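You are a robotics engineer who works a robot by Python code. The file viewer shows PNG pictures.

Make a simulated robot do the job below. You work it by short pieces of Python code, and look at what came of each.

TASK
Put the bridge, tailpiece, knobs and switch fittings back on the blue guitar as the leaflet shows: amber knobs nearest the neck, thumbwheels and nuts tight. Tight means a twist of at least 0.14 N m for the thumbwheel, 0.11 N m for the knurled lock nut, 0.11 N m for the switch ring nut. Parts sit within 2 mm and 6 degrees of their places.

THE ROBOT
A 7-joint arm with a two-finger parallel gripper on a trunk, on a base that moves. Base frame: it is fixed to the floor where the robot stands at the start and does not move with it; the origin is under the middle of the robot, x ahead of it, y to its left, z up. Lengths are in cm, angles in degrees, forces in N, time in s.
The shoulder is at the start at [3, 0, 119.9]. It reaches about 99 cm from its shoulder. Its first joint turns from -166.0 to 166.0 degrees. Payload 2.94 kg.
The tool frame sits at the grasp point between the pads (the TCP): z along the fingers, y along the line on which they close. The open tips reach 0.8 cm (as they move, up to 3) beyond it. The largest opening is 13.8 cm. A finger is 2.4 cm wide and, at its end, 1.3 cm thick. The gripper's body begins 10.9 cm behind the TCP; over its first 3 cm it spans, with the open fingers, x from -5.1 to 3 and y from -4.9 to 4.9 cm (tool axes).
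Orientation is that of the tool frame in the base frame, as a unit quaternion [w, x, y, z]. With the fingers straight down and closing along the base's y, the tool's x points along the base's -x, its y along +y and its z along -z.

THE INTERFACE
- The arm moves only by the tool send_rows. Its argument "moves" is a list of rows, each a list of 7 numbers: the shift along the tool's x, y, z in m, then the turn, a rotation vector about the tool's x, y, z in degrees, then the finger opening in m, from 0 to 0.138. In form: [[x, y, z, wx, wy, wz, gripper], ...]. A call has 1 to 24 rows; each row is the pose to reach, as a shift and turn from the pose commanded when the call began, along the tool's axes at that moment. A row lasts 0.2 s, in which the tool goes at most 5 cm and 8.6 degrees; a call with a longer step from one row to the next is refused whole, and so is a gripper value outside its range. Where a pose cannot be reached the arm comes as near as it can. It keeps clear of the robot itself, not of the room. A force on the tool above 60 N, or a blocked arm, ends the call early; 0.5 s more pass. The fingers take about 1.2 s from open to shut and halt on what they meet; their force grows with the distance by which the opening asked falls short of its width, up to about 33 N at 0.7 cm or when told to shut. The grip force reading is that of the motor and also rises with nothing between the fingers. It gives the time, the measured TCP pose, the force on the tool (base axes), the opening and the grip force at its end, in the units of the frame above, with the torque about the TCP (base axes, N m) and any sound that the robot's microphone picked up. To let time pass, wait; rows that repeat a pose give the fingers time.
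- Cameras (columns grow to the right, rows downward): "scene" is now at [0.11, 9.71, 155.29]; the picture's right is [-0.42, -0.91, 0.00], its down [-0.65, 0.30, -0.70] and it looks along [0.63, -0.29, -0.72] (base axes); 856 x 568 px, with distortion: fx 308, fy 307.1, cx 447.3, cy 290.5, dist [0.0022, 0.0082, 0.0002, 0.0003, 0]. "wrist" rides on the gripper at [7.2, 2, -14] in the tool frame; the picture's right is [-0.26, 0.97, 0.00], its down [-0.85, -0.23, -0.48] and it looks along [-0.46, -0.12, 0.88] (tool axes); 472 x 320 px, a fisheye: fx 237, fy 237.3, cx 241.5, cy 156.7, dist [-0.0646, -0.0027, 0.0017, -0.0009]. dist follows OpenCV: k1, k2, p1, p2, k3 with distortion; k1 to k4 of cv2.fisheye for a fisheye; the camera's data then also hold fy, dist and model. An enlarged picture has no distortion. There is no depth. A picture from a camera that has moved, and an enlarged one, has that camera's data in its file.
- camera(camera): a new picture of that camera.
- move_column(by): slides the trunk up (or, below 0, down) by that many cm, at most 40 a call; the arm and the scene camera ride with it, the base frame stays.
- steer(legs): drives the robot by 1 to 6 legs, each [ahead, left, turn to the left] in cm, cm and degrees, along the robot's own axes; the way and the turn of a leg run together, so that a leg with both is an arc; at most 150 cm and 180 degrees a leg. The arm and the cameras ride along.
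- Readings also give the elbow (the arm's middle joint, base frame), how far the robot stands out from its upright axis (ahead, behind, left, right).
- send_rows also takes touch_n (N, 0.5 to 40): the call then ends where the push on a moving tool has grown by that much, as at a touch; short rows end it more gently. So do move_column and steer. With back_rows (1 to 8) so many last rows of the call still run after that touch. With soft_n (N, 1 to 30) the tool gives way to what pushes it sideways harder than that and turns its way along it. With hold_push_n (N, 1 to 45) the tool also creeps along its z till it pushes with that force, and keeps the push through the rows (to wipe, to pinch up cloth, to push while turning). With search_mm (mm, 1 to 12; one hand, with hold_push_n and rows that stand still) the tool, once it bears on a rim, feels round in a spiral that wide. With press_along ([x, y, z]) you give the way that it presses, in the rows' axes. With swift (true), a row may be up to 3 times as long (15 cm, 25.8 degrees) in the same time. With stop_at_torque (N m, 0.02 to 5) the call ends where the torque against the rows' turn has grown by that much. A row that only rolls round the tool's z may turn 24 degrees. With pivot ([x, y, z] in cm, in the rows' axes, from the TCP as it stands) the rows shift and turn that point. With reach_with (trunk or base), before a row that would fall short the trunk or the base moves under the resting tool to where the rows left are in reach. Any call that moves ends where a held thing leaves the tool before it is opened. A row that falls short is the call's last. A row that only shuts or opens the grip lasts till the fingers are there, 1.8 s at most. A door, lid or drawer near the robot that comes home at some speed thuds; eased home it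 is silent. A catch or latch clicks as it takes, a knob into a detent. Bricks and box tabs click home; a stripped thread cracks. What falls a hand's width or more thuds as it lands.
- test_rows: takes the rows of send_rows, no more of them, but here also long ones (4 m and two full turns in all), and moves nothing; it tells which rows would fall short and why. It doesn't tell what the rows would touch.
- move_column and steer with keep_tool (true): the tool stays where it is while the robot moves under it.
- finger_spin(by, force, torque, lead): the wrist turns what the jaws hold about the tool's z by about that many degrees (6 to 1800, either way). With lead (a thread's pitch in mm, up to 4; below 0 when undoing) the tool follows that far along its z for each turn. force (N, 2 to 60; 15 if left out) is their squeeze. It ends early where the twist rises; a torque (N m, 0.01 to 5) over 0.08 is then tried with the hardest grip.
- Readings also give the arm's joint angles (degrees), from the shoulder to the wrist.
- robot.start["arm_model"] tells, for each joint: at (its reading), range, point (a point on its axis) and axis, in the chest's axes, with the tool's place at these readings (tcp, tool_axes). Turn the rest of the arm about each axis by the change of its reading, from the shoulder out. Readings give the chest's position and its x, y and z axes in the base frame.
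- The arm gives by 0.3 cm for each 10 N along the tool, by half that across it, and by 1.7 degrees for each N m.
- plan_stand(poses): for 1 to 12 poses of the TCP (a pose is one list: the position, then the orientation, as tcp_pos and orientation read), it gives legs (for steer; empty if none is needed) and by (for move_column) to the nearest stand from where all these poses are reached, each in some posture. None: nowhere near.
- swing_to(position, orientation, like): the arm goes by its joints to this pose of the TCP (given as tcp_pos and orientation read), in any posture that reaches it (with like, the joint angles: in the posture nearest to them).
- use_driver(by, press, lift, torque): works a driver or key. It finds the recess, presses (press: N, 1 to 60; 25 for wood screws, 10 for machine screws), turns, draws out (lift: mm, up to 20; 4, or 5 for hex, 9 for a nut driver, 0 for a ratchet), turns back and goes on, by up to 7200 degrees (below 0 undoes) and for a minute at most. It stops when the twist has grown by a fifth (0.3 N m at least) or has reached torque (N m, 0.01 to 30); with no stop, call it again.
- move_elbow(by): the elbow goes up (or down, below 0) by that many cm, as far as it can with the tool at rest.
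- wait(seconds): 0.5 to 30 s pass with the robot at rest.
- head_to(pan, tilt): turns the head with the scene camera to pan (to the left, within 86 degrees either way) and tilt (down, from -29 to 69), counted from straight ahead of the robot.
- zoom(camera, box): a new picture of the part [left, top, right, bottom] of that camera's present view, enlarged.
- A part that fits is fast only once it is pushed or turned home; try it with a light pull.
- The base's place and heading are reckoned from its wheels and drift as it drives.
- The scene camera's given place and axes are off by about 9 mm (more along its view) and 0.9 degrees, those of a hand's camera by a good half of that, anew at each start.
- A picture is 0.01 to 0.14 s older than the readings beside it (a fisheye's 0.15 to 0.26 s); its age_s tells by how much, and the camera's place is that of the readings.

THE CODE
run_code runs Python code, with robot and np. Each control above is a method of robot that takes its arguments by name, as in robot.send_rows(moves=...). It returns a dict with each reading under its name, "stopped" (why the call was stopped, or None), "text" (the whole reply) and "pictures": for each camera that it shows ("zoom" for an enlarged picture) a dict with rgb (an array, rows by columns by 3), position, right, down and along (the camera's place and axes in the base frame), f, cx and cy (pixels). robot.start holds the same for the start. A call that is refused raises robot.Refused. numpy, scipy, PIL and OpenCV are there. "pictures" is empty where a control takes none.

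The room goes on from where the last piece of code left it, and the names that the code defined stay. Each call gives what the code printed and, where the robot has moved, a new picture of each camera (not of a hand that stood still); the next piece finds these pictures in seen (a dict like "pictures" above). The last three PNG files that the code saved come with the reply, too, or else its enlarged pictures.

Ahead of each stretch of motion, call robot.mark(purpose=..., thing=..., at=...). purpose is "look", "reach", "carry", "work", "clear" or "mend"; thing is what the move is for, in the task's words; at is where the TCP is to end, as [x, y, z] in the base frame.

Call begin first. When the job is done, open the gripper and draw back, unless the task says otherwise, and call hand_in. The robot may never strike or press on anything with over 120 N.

Request:
begin()

```text
The code runs in /workdir/runs/start0.
time_s: 0.0
tcp_pos: [41.42, 16.48, 116.95]
orientation: [0.001, 0.0, 1.0, 0.0]
wrist_force: [-0.1, 1.0, 0.3]
ft_torque: [0.01, -0.06, -0.01]
grip_width: 13.8
grip_force: 0.1
joint angles: [-55.7, 9.5, -36.1, 105.8, 6.1, 66.5, 17.6]
elbow: [9.41, 6.0, 154.98]
trunk travel left (down, up): [-41.9, 3.4]
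robot x, y, heading: [-0.25, -0.14, -0.4]
stands out: [46.5, 28.3, 28.3, 28.3]
chest position: [0.01, -0.0, 119.88]
chest axes: [[1.0, 0.0, 0.0], [0.0, 1.0, 0.0], [0.0, 0.0, 1.0]]
head pan, tilt: [-25.0, 45.9]
at 0 s; pictures: scene, wrist
```

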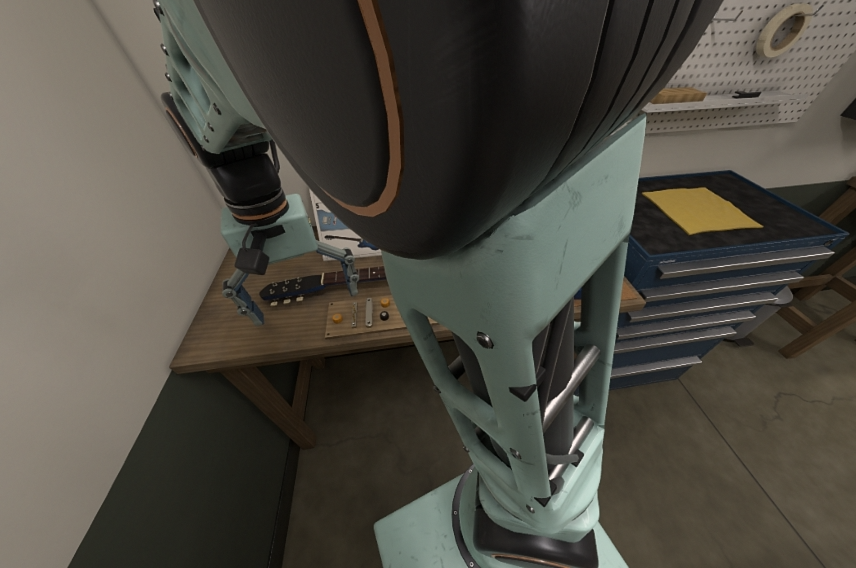

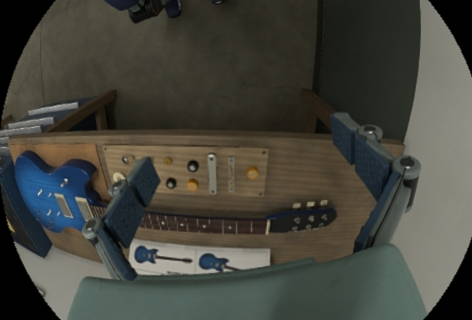

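```python
s=robot.start
for k,v in s.items():
    if k!='pictures': print(k, v)
for c,p in s['pictures'].items():
    print(c,{k:(v if k!='rgb' else v.shape) for k,v in p.items()})
print([m for m in dir(robot) if not m.startswith('_')])
z=robot.zoom(camera='wrist',box=[90,130,290,280])
z=robot.zoom(camera='scene',box=[290,180,440,350])
z=robot.zoom(camera='wrist',box=[0,130,140,250])
```

```text
stopped None
text time_s: 0.0
tcp_pos: [41.42, 16.48, 116.95]
orientation: [0.001, 0.0, 1.0, 0.0]
wrist_force: [-0.1, 1.0, 0.3]
ft_torque: [0.01, -0.06, -0.01]
grip_width: 13.8
grip_force: 0.1
joint angles: [-55.7, 9.5, -36.1, 105.8, 6.1, 66.5, 17.6]
elbow: [9.41, 6.0, 154.98]
trunk travel left (down, up): [-41.9, 3.4]
robot x, y, heading: [-0.25, -0.14, -0.4]
stands out: [46.5, 28.3, 28.3, 28.3]
chest position: [0.01, -0.0, 119.88]
chest axes: [[1.0, 0.0, 0.0], [0.0, 1.0, 0.0], [0.0, 0.0, 1.0]]
head pan, tilt: [-25.0, 45.9]
time_s 0.0
tcp_pos [41.42, 16.48, 116.95]
orientation [0.001, 0.0, 1.0, 0.0]
wrist_force [-0.1, 1.0, 0.3]
ft_torque [0.01, -0.06, -0.01]
grip_width 13.8
grip_force 0.1
joint angles [-55.7, 9.5, -36.1, 105.8, 6.1, 66.5, 17.6]
elbow [9.41, 6.0, 154.98]
trunk travel left (down, up) [-41.9, 3.4]
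robot x, y, heading [-0.25, -0.14, -0.4]
stands out [46.5, 28.3, 28.3, 28.3]
chest position [0.01, -0.0, 119.88]
chest axes [[1.0, 0.0, 0.0], [0.0, 1.0, 0.0], [0.0, 0.0, 1.0]]
head pan, tilt [-25.0, 45.9]
arm_model {'at': [-55.74, 9.54, -36.06, 105.78, 6.09, 66.55, 17.63], 'range': [[-164.0, 164.0], [-84.0, 118.0], [-147.0, 147.0], [2.0, 147.0], [-164.0, 164.0], [-115.0, 115.0], [-172.0, 172.0]], 'point': [[3.0, 0.0, -14.0], [3.0, 0.0, 0.0], [4.01, 1.48, 10.65], [9.56, 6.05, 35.04], [20.53, 9.92, 33.72], [41.35, 16.54, 24.26], [41.35, 16.54, 17.26]], 'axis': [[0.0, 0.0, -1.0], [-0.8265, 0.5629, 0.0], [0.0933, 0.137, 0.9862], [-0.3414, 0.9348, -0.0976], [0.8746, 0.278, -0.3971], [-0.303, 0.953, -0.0002], [0.001, 0.0001, -1.0]], 'slides': [False, False, False, False, False, False, False], 'tcp': [41.37, 16.54, -2.93], 'tool_axes': [[-1.0, -0.0001, -0.001], [-0.0001, 1.0, 0.0001], [0.001, 0.0001, -1.0]]}
scene {'position': array([1.1000e-01, 9.7100e+00, 1.5529e+02]), 'right': array([-0.4229, -0.9062,  0.    ]), 'down': array([-0.6502,  0.3035, -0.6965]), 'along': array([ 0.6311, -0.2946, -0.7176]), 'f': 308.0, 'cx': 447.3, 'cy': 290.5, 'fy': 307.1, 'dist': array([0.0022, 0.0082, 0.0002, 0.0003, 0.    ]), 'model': 'radial', 'age_s': 0.038, 'rgb': (568, 856, 3)}
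wrist {'position': array([ 34.36,  18.5 , 130.94]), 'right': array([0.2615, 0.9652, 0.0017]), 'down': array([ 0.8487, -0.2308,  0.4757]), 'along': array([ 0.4595, -0.1229, -0.8796]), 'f': 237.0, 'cx': 241.5, 'cy': 156.7, 'fy': 237.3, 'dist': array([-0.0646, -0.0027,  0.0017, -0.0009]), 'model': 'fisheye', 'age_s': 0.206, 'rgb': (320, 472, 3)}
['Refused', 'start']
at 0 s; pictures: 002_zoom.png, 003_zoom.png, 004_zoom.png
```

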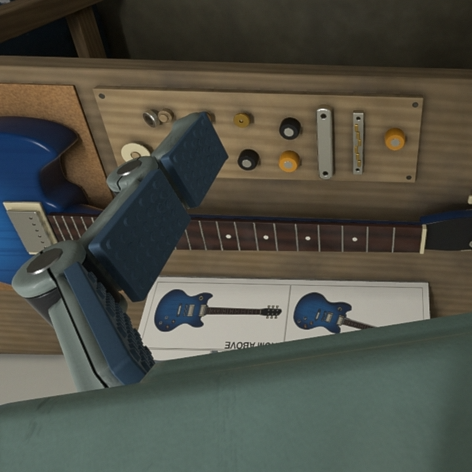

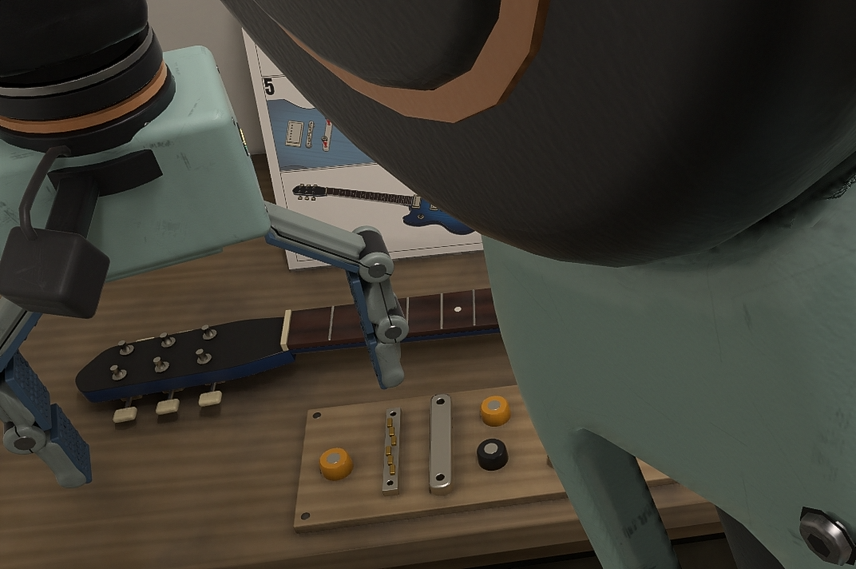

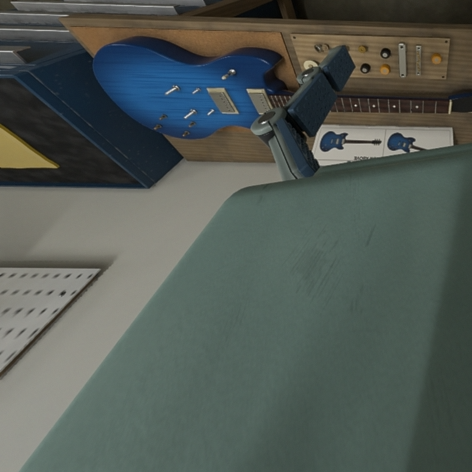

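```python
import cv2, json
from scipy.spatial.transform import Rotation as Rot
from PIL import Image
def ray(p,u,v):
    K=np.array([[p['f'],0,p['cx']],[0,p.get('fy',p['f']),p['cy']],[0,0,1.]])
    pt=np.array([[[u,v]]],float)
    if p.get('model')=='fisheye':
        x,y=cv2.fisheye.undistortPoints(pt,K,np.array(p['dist'],float))[0,0]
    elif p.get('dist') is not None:
        x,y=cv2.undistortPoints(pt,K,np.array(p['dist'],float))[0,0]
    else:
        x,y=(u-p['cx'])/K[0,0],(v-p['cy'])/K[1,1]
    d=x*np.array(p['right'])+y*np.array(p['down'])+np.array(p['along'])
    return np.array(p['position'],float),d/np.linalg.norm(d)
def proj(p,X):
    X=np.atleast_2d(np.array(X,float))-p['position']
    c=np.stack([X@p['right'],X@p['down'],X@p['along']],1)
    K=np.array([[p['f'],0,p['cx']],[0,p.get('fy',p['f']),p['cy']],[0,0,1.]])
    if p.get('model')=='fisheye':
        return cv2.fisheye.projectPoints(c[None],np.zeros(3),np.zeros(3),K,np.array(p['dist'],float))[0][0]
    d=np.array(p['dist'],float) if p.get('dist') is not None else np.zeros(5)
    return cv2.projectPoints(c,np.zeros(3),np.zeros(3),K,d)[0][:,0]
def onz(p,u,v,z):
    o,d=ray(p,u,v); return o+d*(z-o[2])/d[2]
def tri(obs):
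    A=np.zeros((3,3));b=np.zeros(3);R=[ray(*o) for o in obs]
    for o,d in R:
        M=np.eye(3)-np.outer(d,d);A+=M;b+=M@o
    X=np.linalg.solve(A,b)
    return X,[round(float(np.linalg.norm(np.cross(X-o,d))),3) for o,d in R]
np.set_printoptions(precision=3,suppress=True)
def Z(cam,box,name=None,scale=1):
    p=robot.zoom(camera=cam,box=[float(b) for b in box])['pictures']['zoom']
    if name:
        im=Image.fromarray(p['rgb'])
        if scale!=1: im=im.resize((int(im.width*scale),int(im.height*scale)),Image.BICUBIC)
        im.save(name)
    return p
a=Z('wrist',[90,130,290,280]); b=Z('scene',[290,180,440,350]); c=Z('wrist',[0,130,140,250])
print({k:(v if k!='rgb' else v.shape) for k,v in a.items()})
print({k:(v if k!='rgb' else v.shape) for k,v in b.items()})
for n,(pa,pb) in dict(amber1=((395,142),(335,459)),amber2=((289,163),(495,405)),black=((289,131),(491,449)),scr1=((414,104),(305,516)),scr2=((408,177),(317,415))).items():
    print(n,tri([(a,*pa),(b,*pb)]))
```

```text
{'position': array([ 34.36,  18.5 , 130.94]), 'right': array([0.262, 0.965, 0.002]), 'down': array([ 0.849, -0.231,  0.476]), 'along': array([ 0.46 , -0.123, -0.88 ]), 'f': 410.8, 'cx': 375.2, 'cy': 111.4, 'age_s': 0.206, 'rgb': (472, 472, 3)}
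{'position': array([  0.11,   9.71, 155.29]), 'right': array([-0.423, -0.906,  0.   ]), 'down': array([-0.65 ,  0.303, -0.697]), 'along': array([ 0.631, -0.295, -0.718]), 'f': 1027.7, 'cx': 702.3, 'cy': 369.5, 'age_s': 0.038, 'rgb': (569, 856, 3)}
amber1 (array([58.892, 14.217, 92.25 ]), [0.007, 0.007])
amber2 (array([59.084,  1.285, 91.822]), [0.37, 0.37])
black (array([54.941,  2.885, 91.671]), [0.235, 0.235])
scr1 (array([55.31 , 17.376, 91.137]), [0.127, 0.127])
scr2 (array([63.475, 14.59 , 92.958]), [0.001, 0.001])
at 0 s; pictures: 005_zoom.png, 006_zoom.png, 007_zoom.png
```

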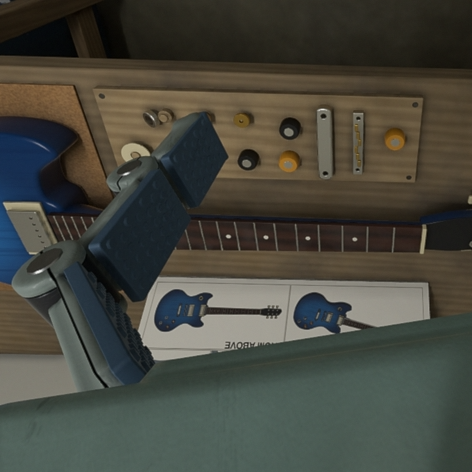

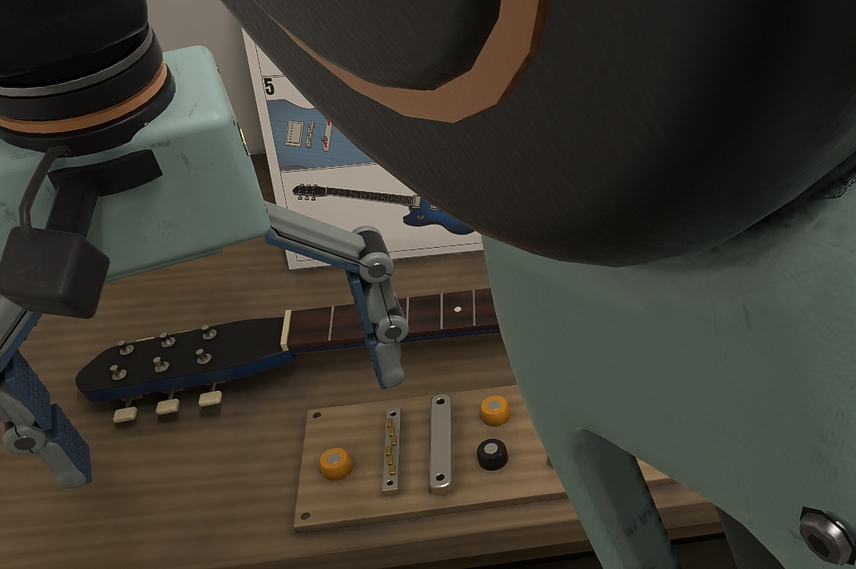

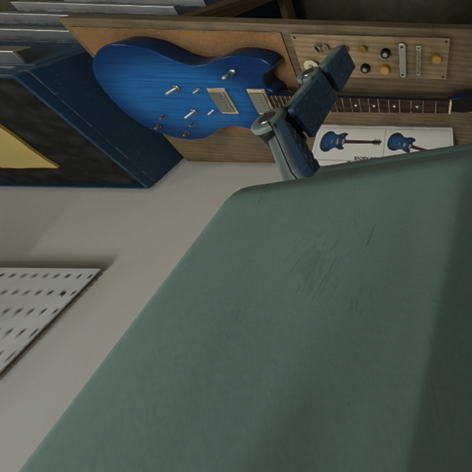

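```python
for n,uv in dict(trayc1=(94,90),trayc2=(423,97),trayc3=(415,183),plate=(136,156),edge1=(5,57),edge2=(468,70)).items(): print(n,onz(a,*uv,90.5))
for n,uv in dict(sw=(228,75),pick1=(221,100),pick2=(260,100),st1=(167,96),st2=(160,130),end=(95,70)).items(): print(n,onz(c,*uv,95.5))
for n,uv in dict(corner=(60,15),corner2=(183,160)).items(): print(n,onz(c,*uv,90))
for n,uv in dict(leaf1=(158,277),leaf2=(428,283)).items(): print(n,onz(a,*uv,90))
print(onz(b,289,268,90))
S=robot.start['pictures']['scene']
print(onz(S,170,367,90),onz(S,645,301,90),onz(S,410,337,90))
print(onz(S,300,447,0),onz(S,270,565,0),onz(S,610,388,0))
Z('wrist',[10,145,110,245]);
```

```text
trayc1 [ 44.912 -15.957  90.5  ]
trayc2 [55.128 18.387 90.5  ]
trayc3 [66.486 14.966 90.5  ]
plate [ 53.844 -16.136  90.5  ]
edge1 [ 39.134 -22.712  90.5  ]
edge2 [53.248 23.664 90.5  ]
sw [ 48.665 -30.608  95.5  ]
pick1 [ 54.407 -37.491  95.5  ]
pick2 [ 56.838 -28.575  95.5  ]
st1 [ 50.038 -48.748  95.5  ]
st2 [ 59.003 -60.624  95.5  ]
end [ 39.992 -57.36   95.5  ]
corner [ 27.936 -61.581  90.   ]
corner2 [ 76.869 -78.554  90.   ]
leaf1 [ 73.792 -24.671  90.   ]
leaf2 [85.342 12.771 90.   ]
[87.194 13.721 90.   ]
[62.375 53.037 90.   ] [ 29.907 -66.412  90.   ] [46.427 -1.309 90.   ]
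[72.941 52.009  0.   ] [34.817 66.685  0.   ] [  33.617 -102.176    0.   ]
at 0 s; pictures: 008_zoom.png
```

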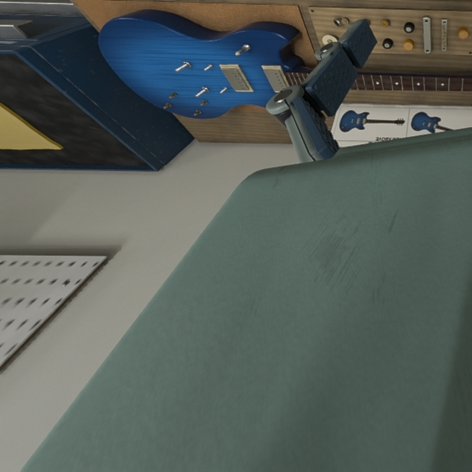

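```python
d=Z('wrist',[10,145,110,245])
th=np.radians(-16.3); F=np.array([np.cos(th),np.sin(th),0]); L=np.array([-np.sin(th),np.cos(th),0])
for n,uv in dict(stud1=(188,64),stud2=(206,89),post1=(211,66),post2=(226,88),sw=(246,48),k1=(174,95),k2=(169,105),k3=(206,102),k4=(200,111)).items():
    X=onz(d,*uv,95); print(n,X,X@F,X@L)
Z('wrist',[30,175,80,235]);
Z('wrist',[100,140,200,200]);
```

```text
stud1 [ 48.815 -45.218  95.   ] 59.54432526269686 -29.700009654218814
stud2 [ 56.039 -47.461  95.   ] 67.1071255595862 -29.824553182562198
post1 [ 50.595 -40.833  95.   ] 60.021863140550664 -24.991613132361405
post2 [ 57.004 -42.69   95.   ] 66.69425894710123 -24.975025030649817
sw [ 48.516 -29.99   95.   ] 54.983216622707594 -15.167980570560442
k1 [ 55.659 -56.422  95.   ] 69.25734809527108 -38.532158989688625
k2 [ 58.131 -60.635  95.   ] 72.81263997491368 -41.882365223358896
k3 [ 59.657 -50.977  95.   ] 71.56674909127807 -32.18447363422279
k4 [ 61.948 -55.048  95.   ] 74.90791063119197 -35.448175030930905
at 0 s; pictures: 009_zoom.png, 010_zoom.png, 011_zoom.png
```

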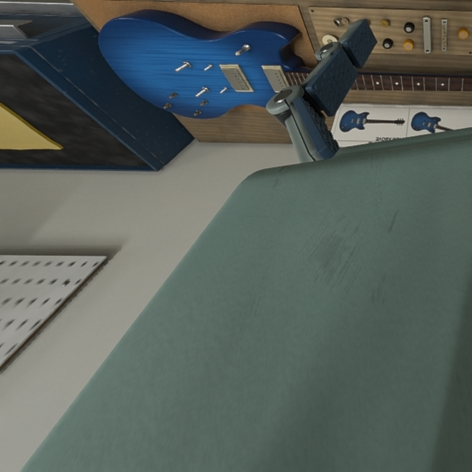

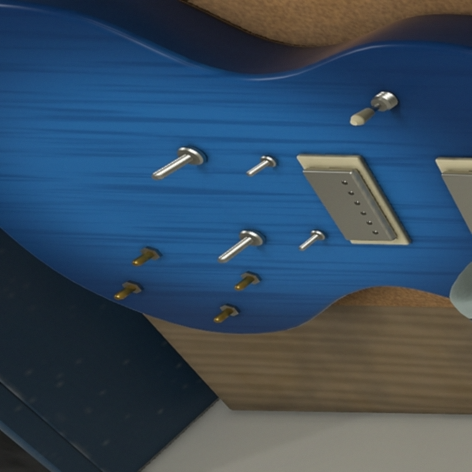

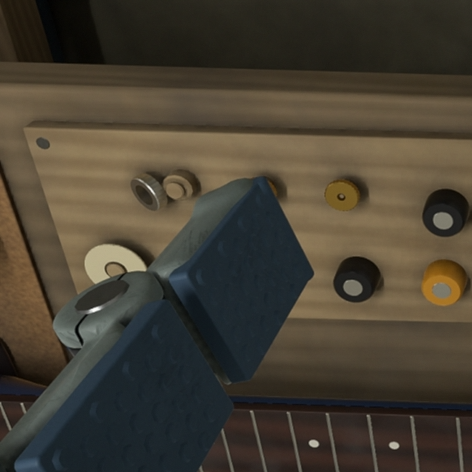

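```python
Z('wrist',[110,146,145,176],'a.png',2);
Z('wrist',[60,175,85,200],'b.png',2);
Z('scene',[305,190,365,265],'c.png',1.3);
```

```text
at 0 s; pictures: a.png, b.png, c.png
```

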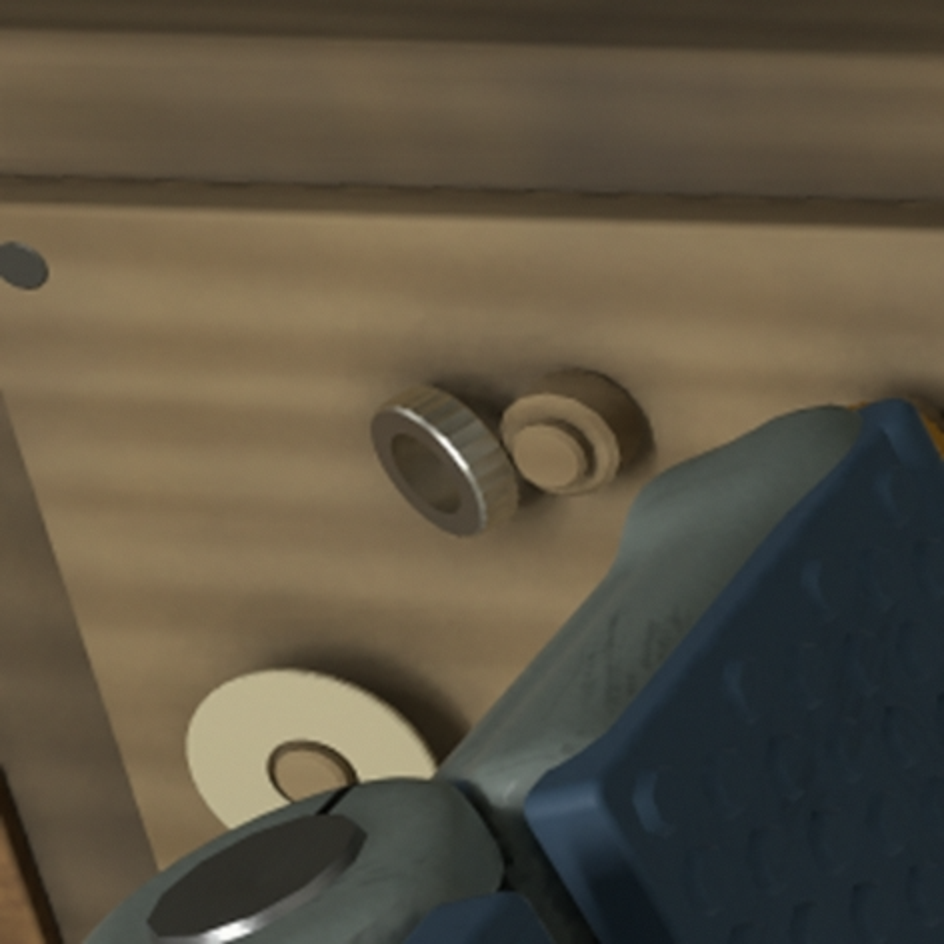

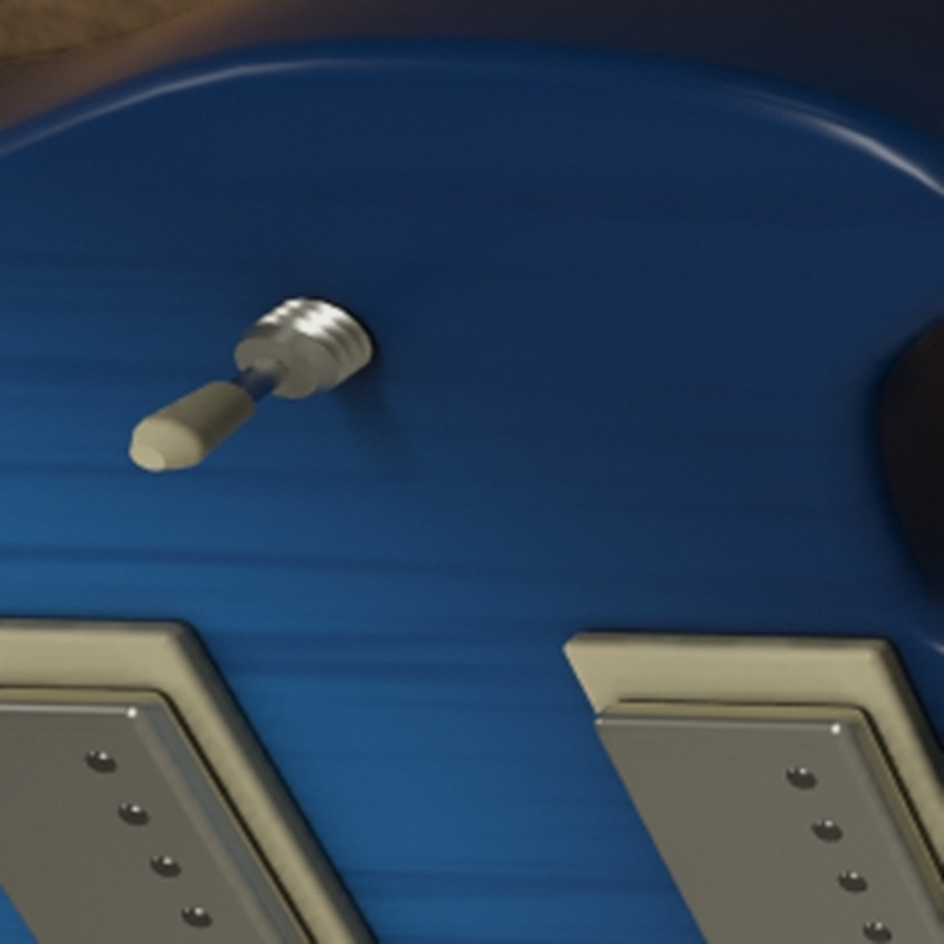

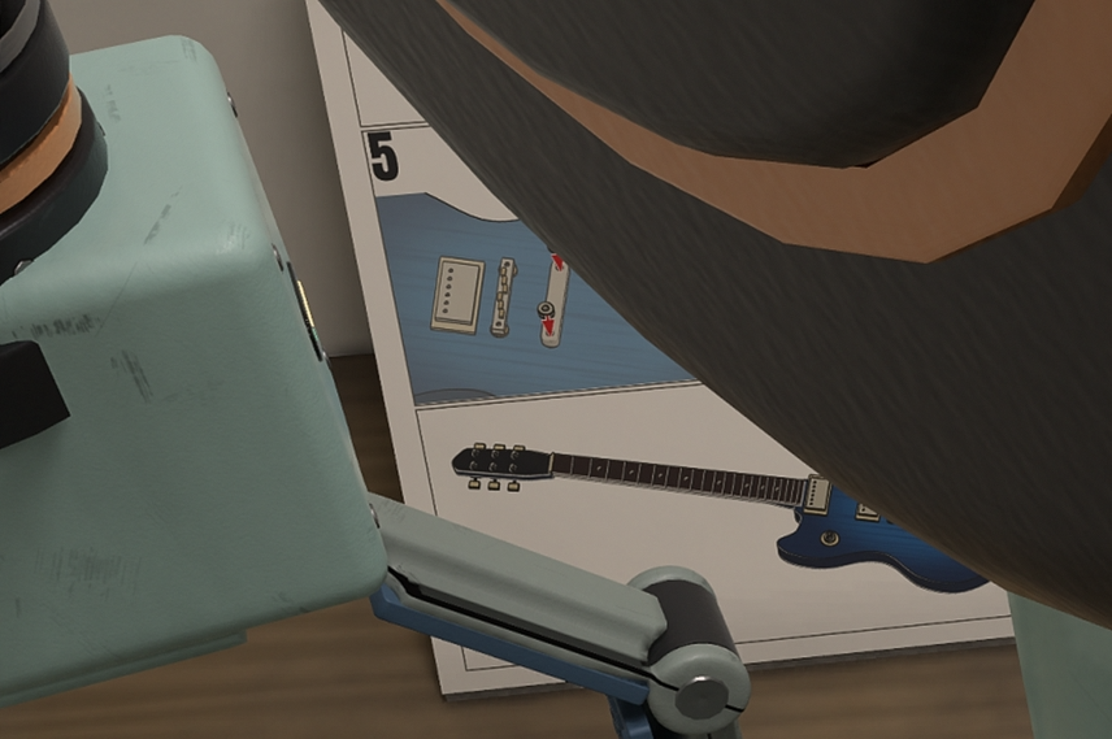

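```python
def brief(r):
    print({k:r[k] for k in r if k not in('pictures','text','chest axes','stands out')})
robot.mark(purpose='reach',thing='guitar and parts tray',at=[52.8,-20.6,117])
r=robot.steer(legs=[[12,-16,-25]]); brief(r)
robot.mark(purpose='look',thing='leaflet',at=r['tcp_pos'])
r=robot.head_to(pan=15,tilt=42); print(r['text'])
```

```text
{'stopped': None, 'time_s': 2.1, 'tcp_pos': [52.29, -20.97, 116.95], 'orientation': [0.001, 0.227, 0.974, 0.0], 'wrist_force': [0.1, 0.4, -0.4], 'ft_torque': [-0.01, 0.0, 0.03], 'grip_width': 13.8, 'grip_force': 0.1, 'joint angles': [-55.7, 9.6, -36.1, 105.8, 6.1, 66.6, 17.6], 'elbow': [19.04, -16.26, 154.88], 'trunk travel left (down, up)': [-41.9, 3.4], 'robot x, y, heading': [7.87, -17.42, -26.6], 'chest position': [7.8, -17.57, 119.9], 'head pan, tilt': [-25.0, 45.9]}
time_s: 3.6
tcp_pos: [52.37, -20.97, 117.0]
orientation: [0.0, 0.228, 0.974, -0.001]
wrist_force: [0.0, 0.1, -0.2]
ft_torque: [0.02, 0.03, 0.01]
grip_width: 13.8
grip_force: 0.0
joint angles: [-55.7, 9.5, -36.1, 105.8, 6.1, 66.5, 17.6]
elbow: [19.19, -16.49, 155.18]
trunk travel left (down, up): [-41.9, 3.4]
robot x, y, heading: [7.88, -17.46, -26.7]
stands out: [46.5, 28.3, 28.3, 28.3]
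chest position: [7.91, -17.59, 119.89]
chest axes: [[0.8967, -0.4426, 0.0], [0.4426, 0.8967, 0.0], [0.0, 0.0, 1.0]]
head pan, tilt: [15.0, 42.0]
at 4 s; pictures: scene, wrist
```

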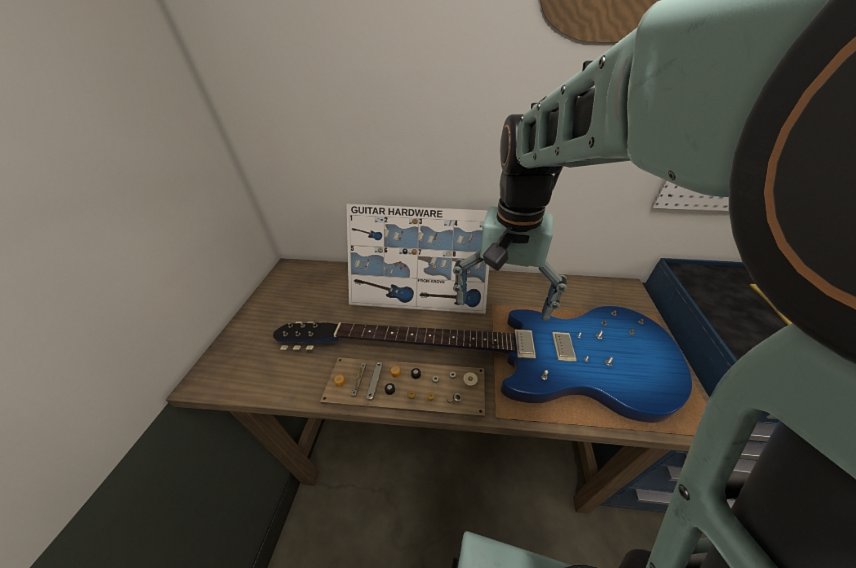

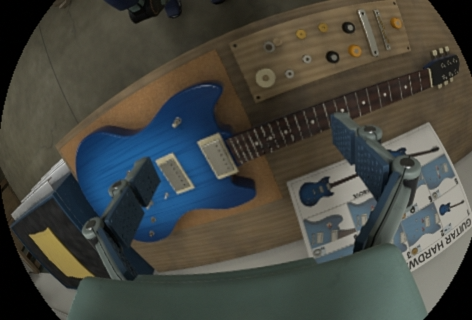

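```python
Z('scene',[340,200,495,315],'a.png',1.5);
Z('scene',[346,210,422,252],'b.png',1.5);
Z('scene',[414,212,490,256],'c.png',1.5);
```

```text
at 4 s; pictures: a.png, b.png, c.png
```

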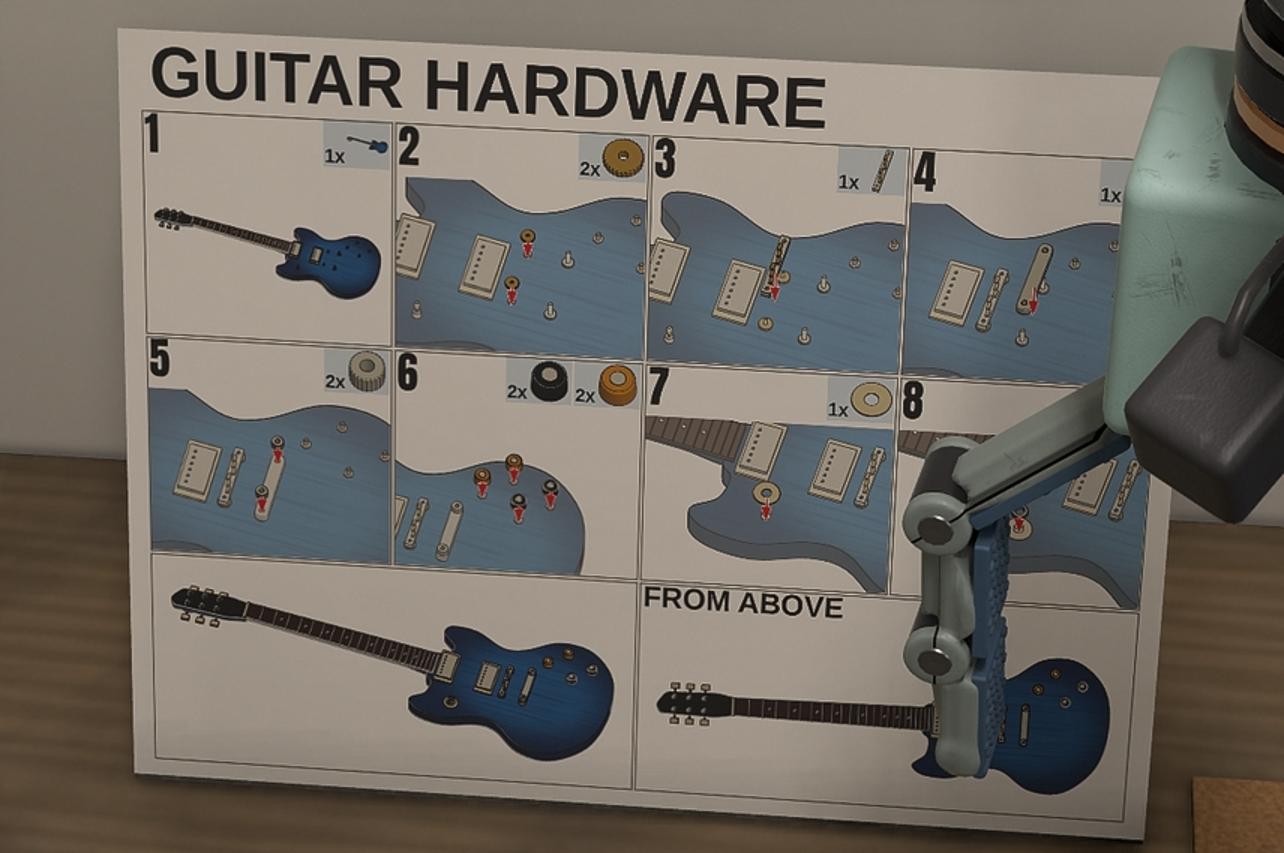

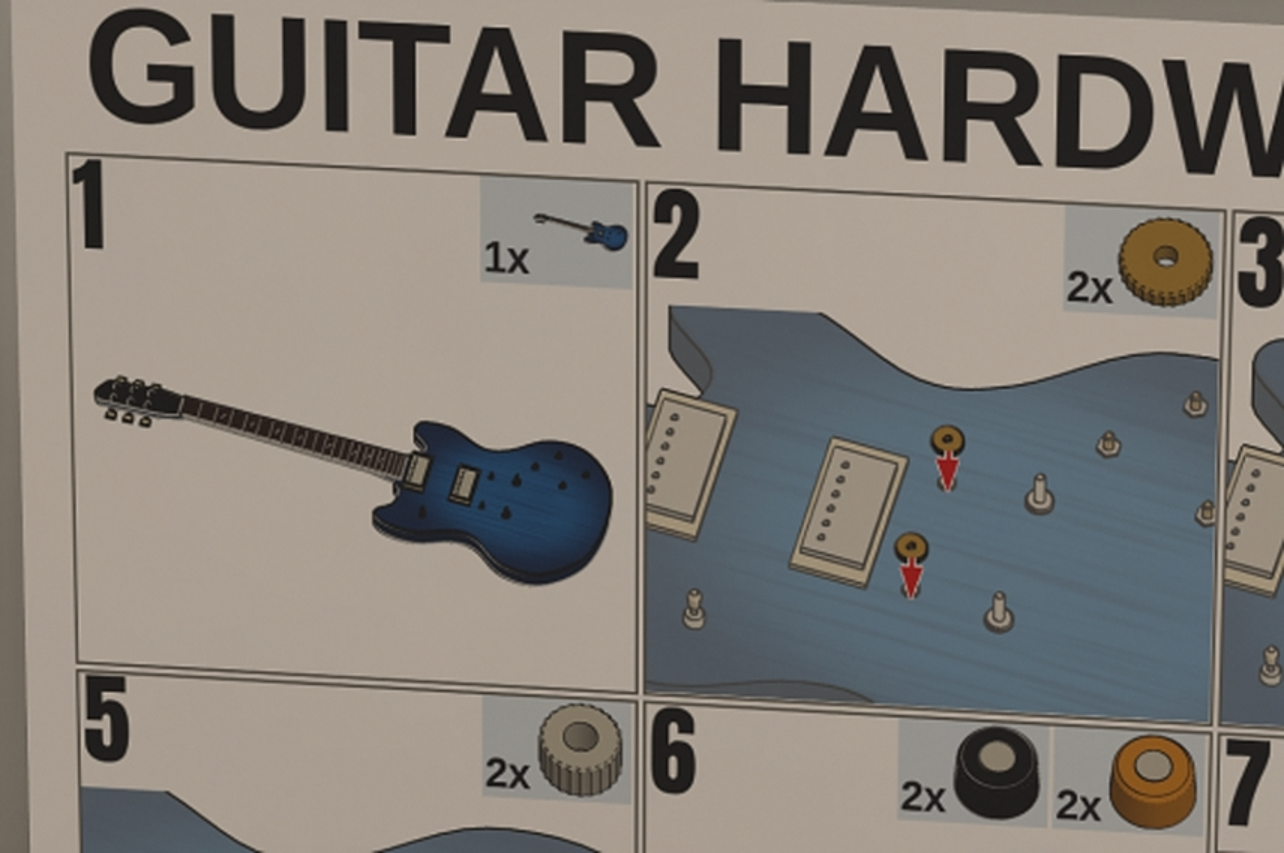

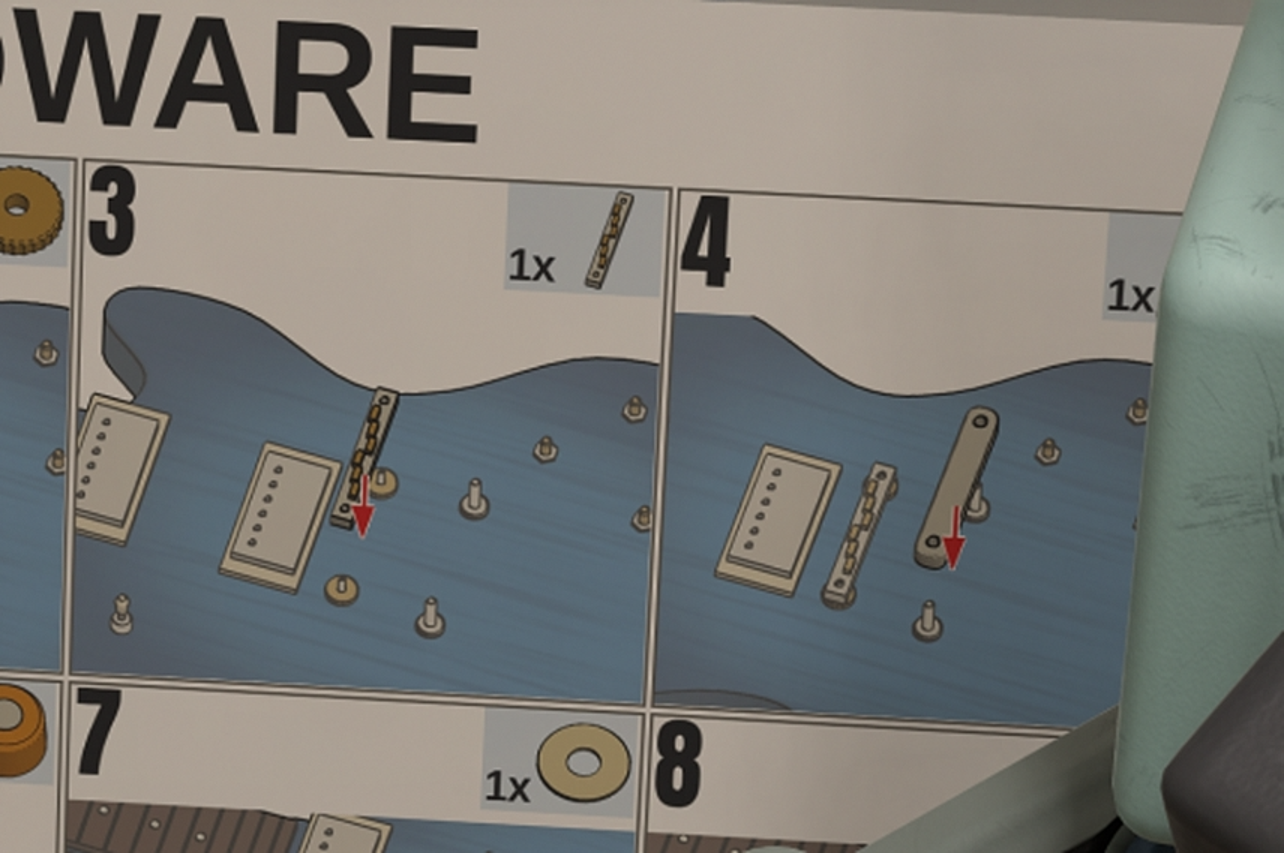

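```python
Z('scene',[346,240,422,284],'a.png',1.5);
Z('scene',[414,242,490,288],'b.png',1.5);
Z('scene',[375,274,427,308],'c.png',1.5);
```

```text
at 4 s; pictures: a.png, b.png, c.png
```

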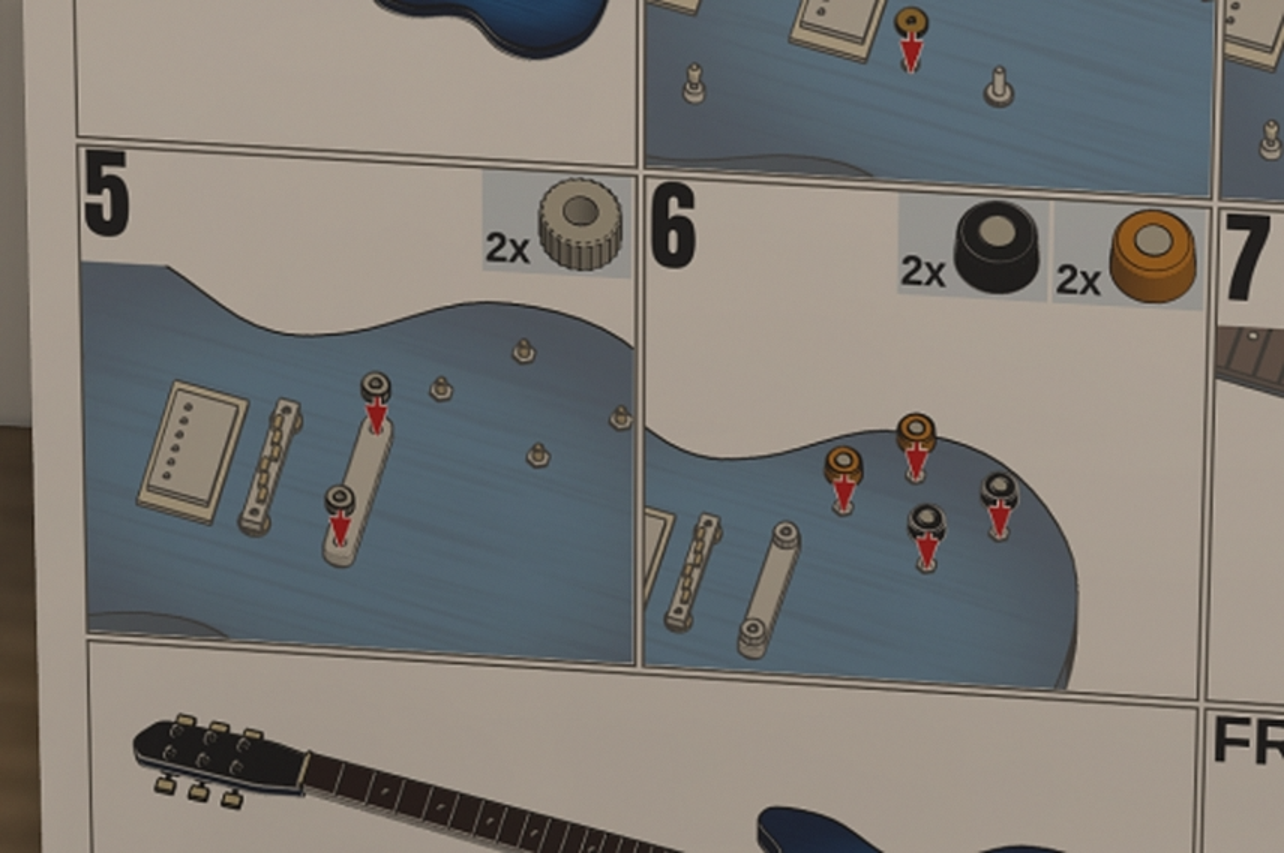

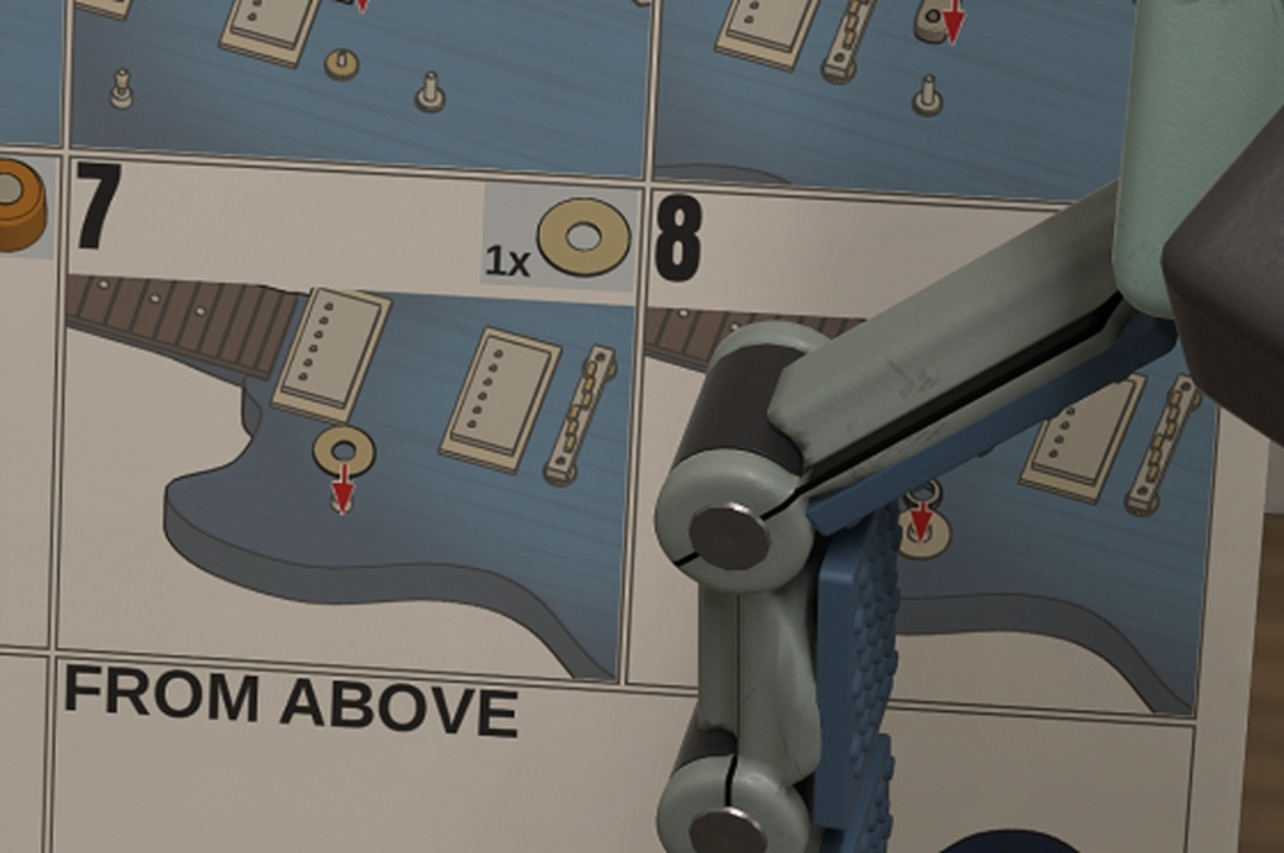

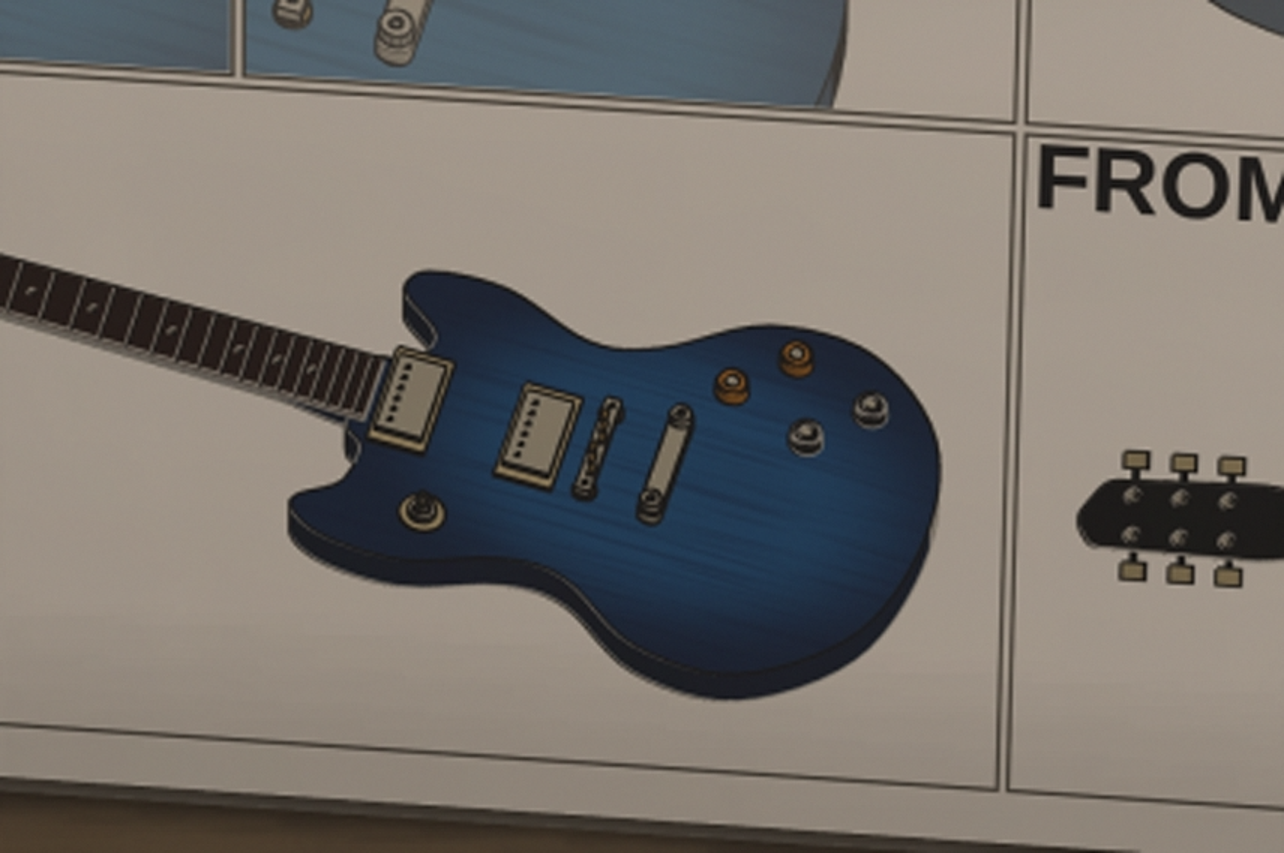

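```python
P={}
P['s1_tray']=Z('scene',[385,355,490,420],'a.png',1.5);
P['s1_tray2']=Z('scene',[318,350,408,410],'b.png',1.5);
P['s1_g']=Z('scene',[530,300,655,385],'c.png',1.5);
print({k:(v if k!='rgb' else v.shape) for k,v in P['s1_g'].items()})
```

```text
{'position': array([ 15.8 ,  -3.76, 155.9 ]), 'right': array([-0.196, -0.981,  0.   ]), 'down': array([-0.656,  0.131, -0.743]), 'along': array([ 0.729, -0.145, -0.669]), 'f': 2054.3, 'cx': -538.1, 'cy': -63.2, 'age_s': 0.051, 'rgb': (569, 856, 3)}
at 4 s; pictures: a.png, b.png, c.png
```

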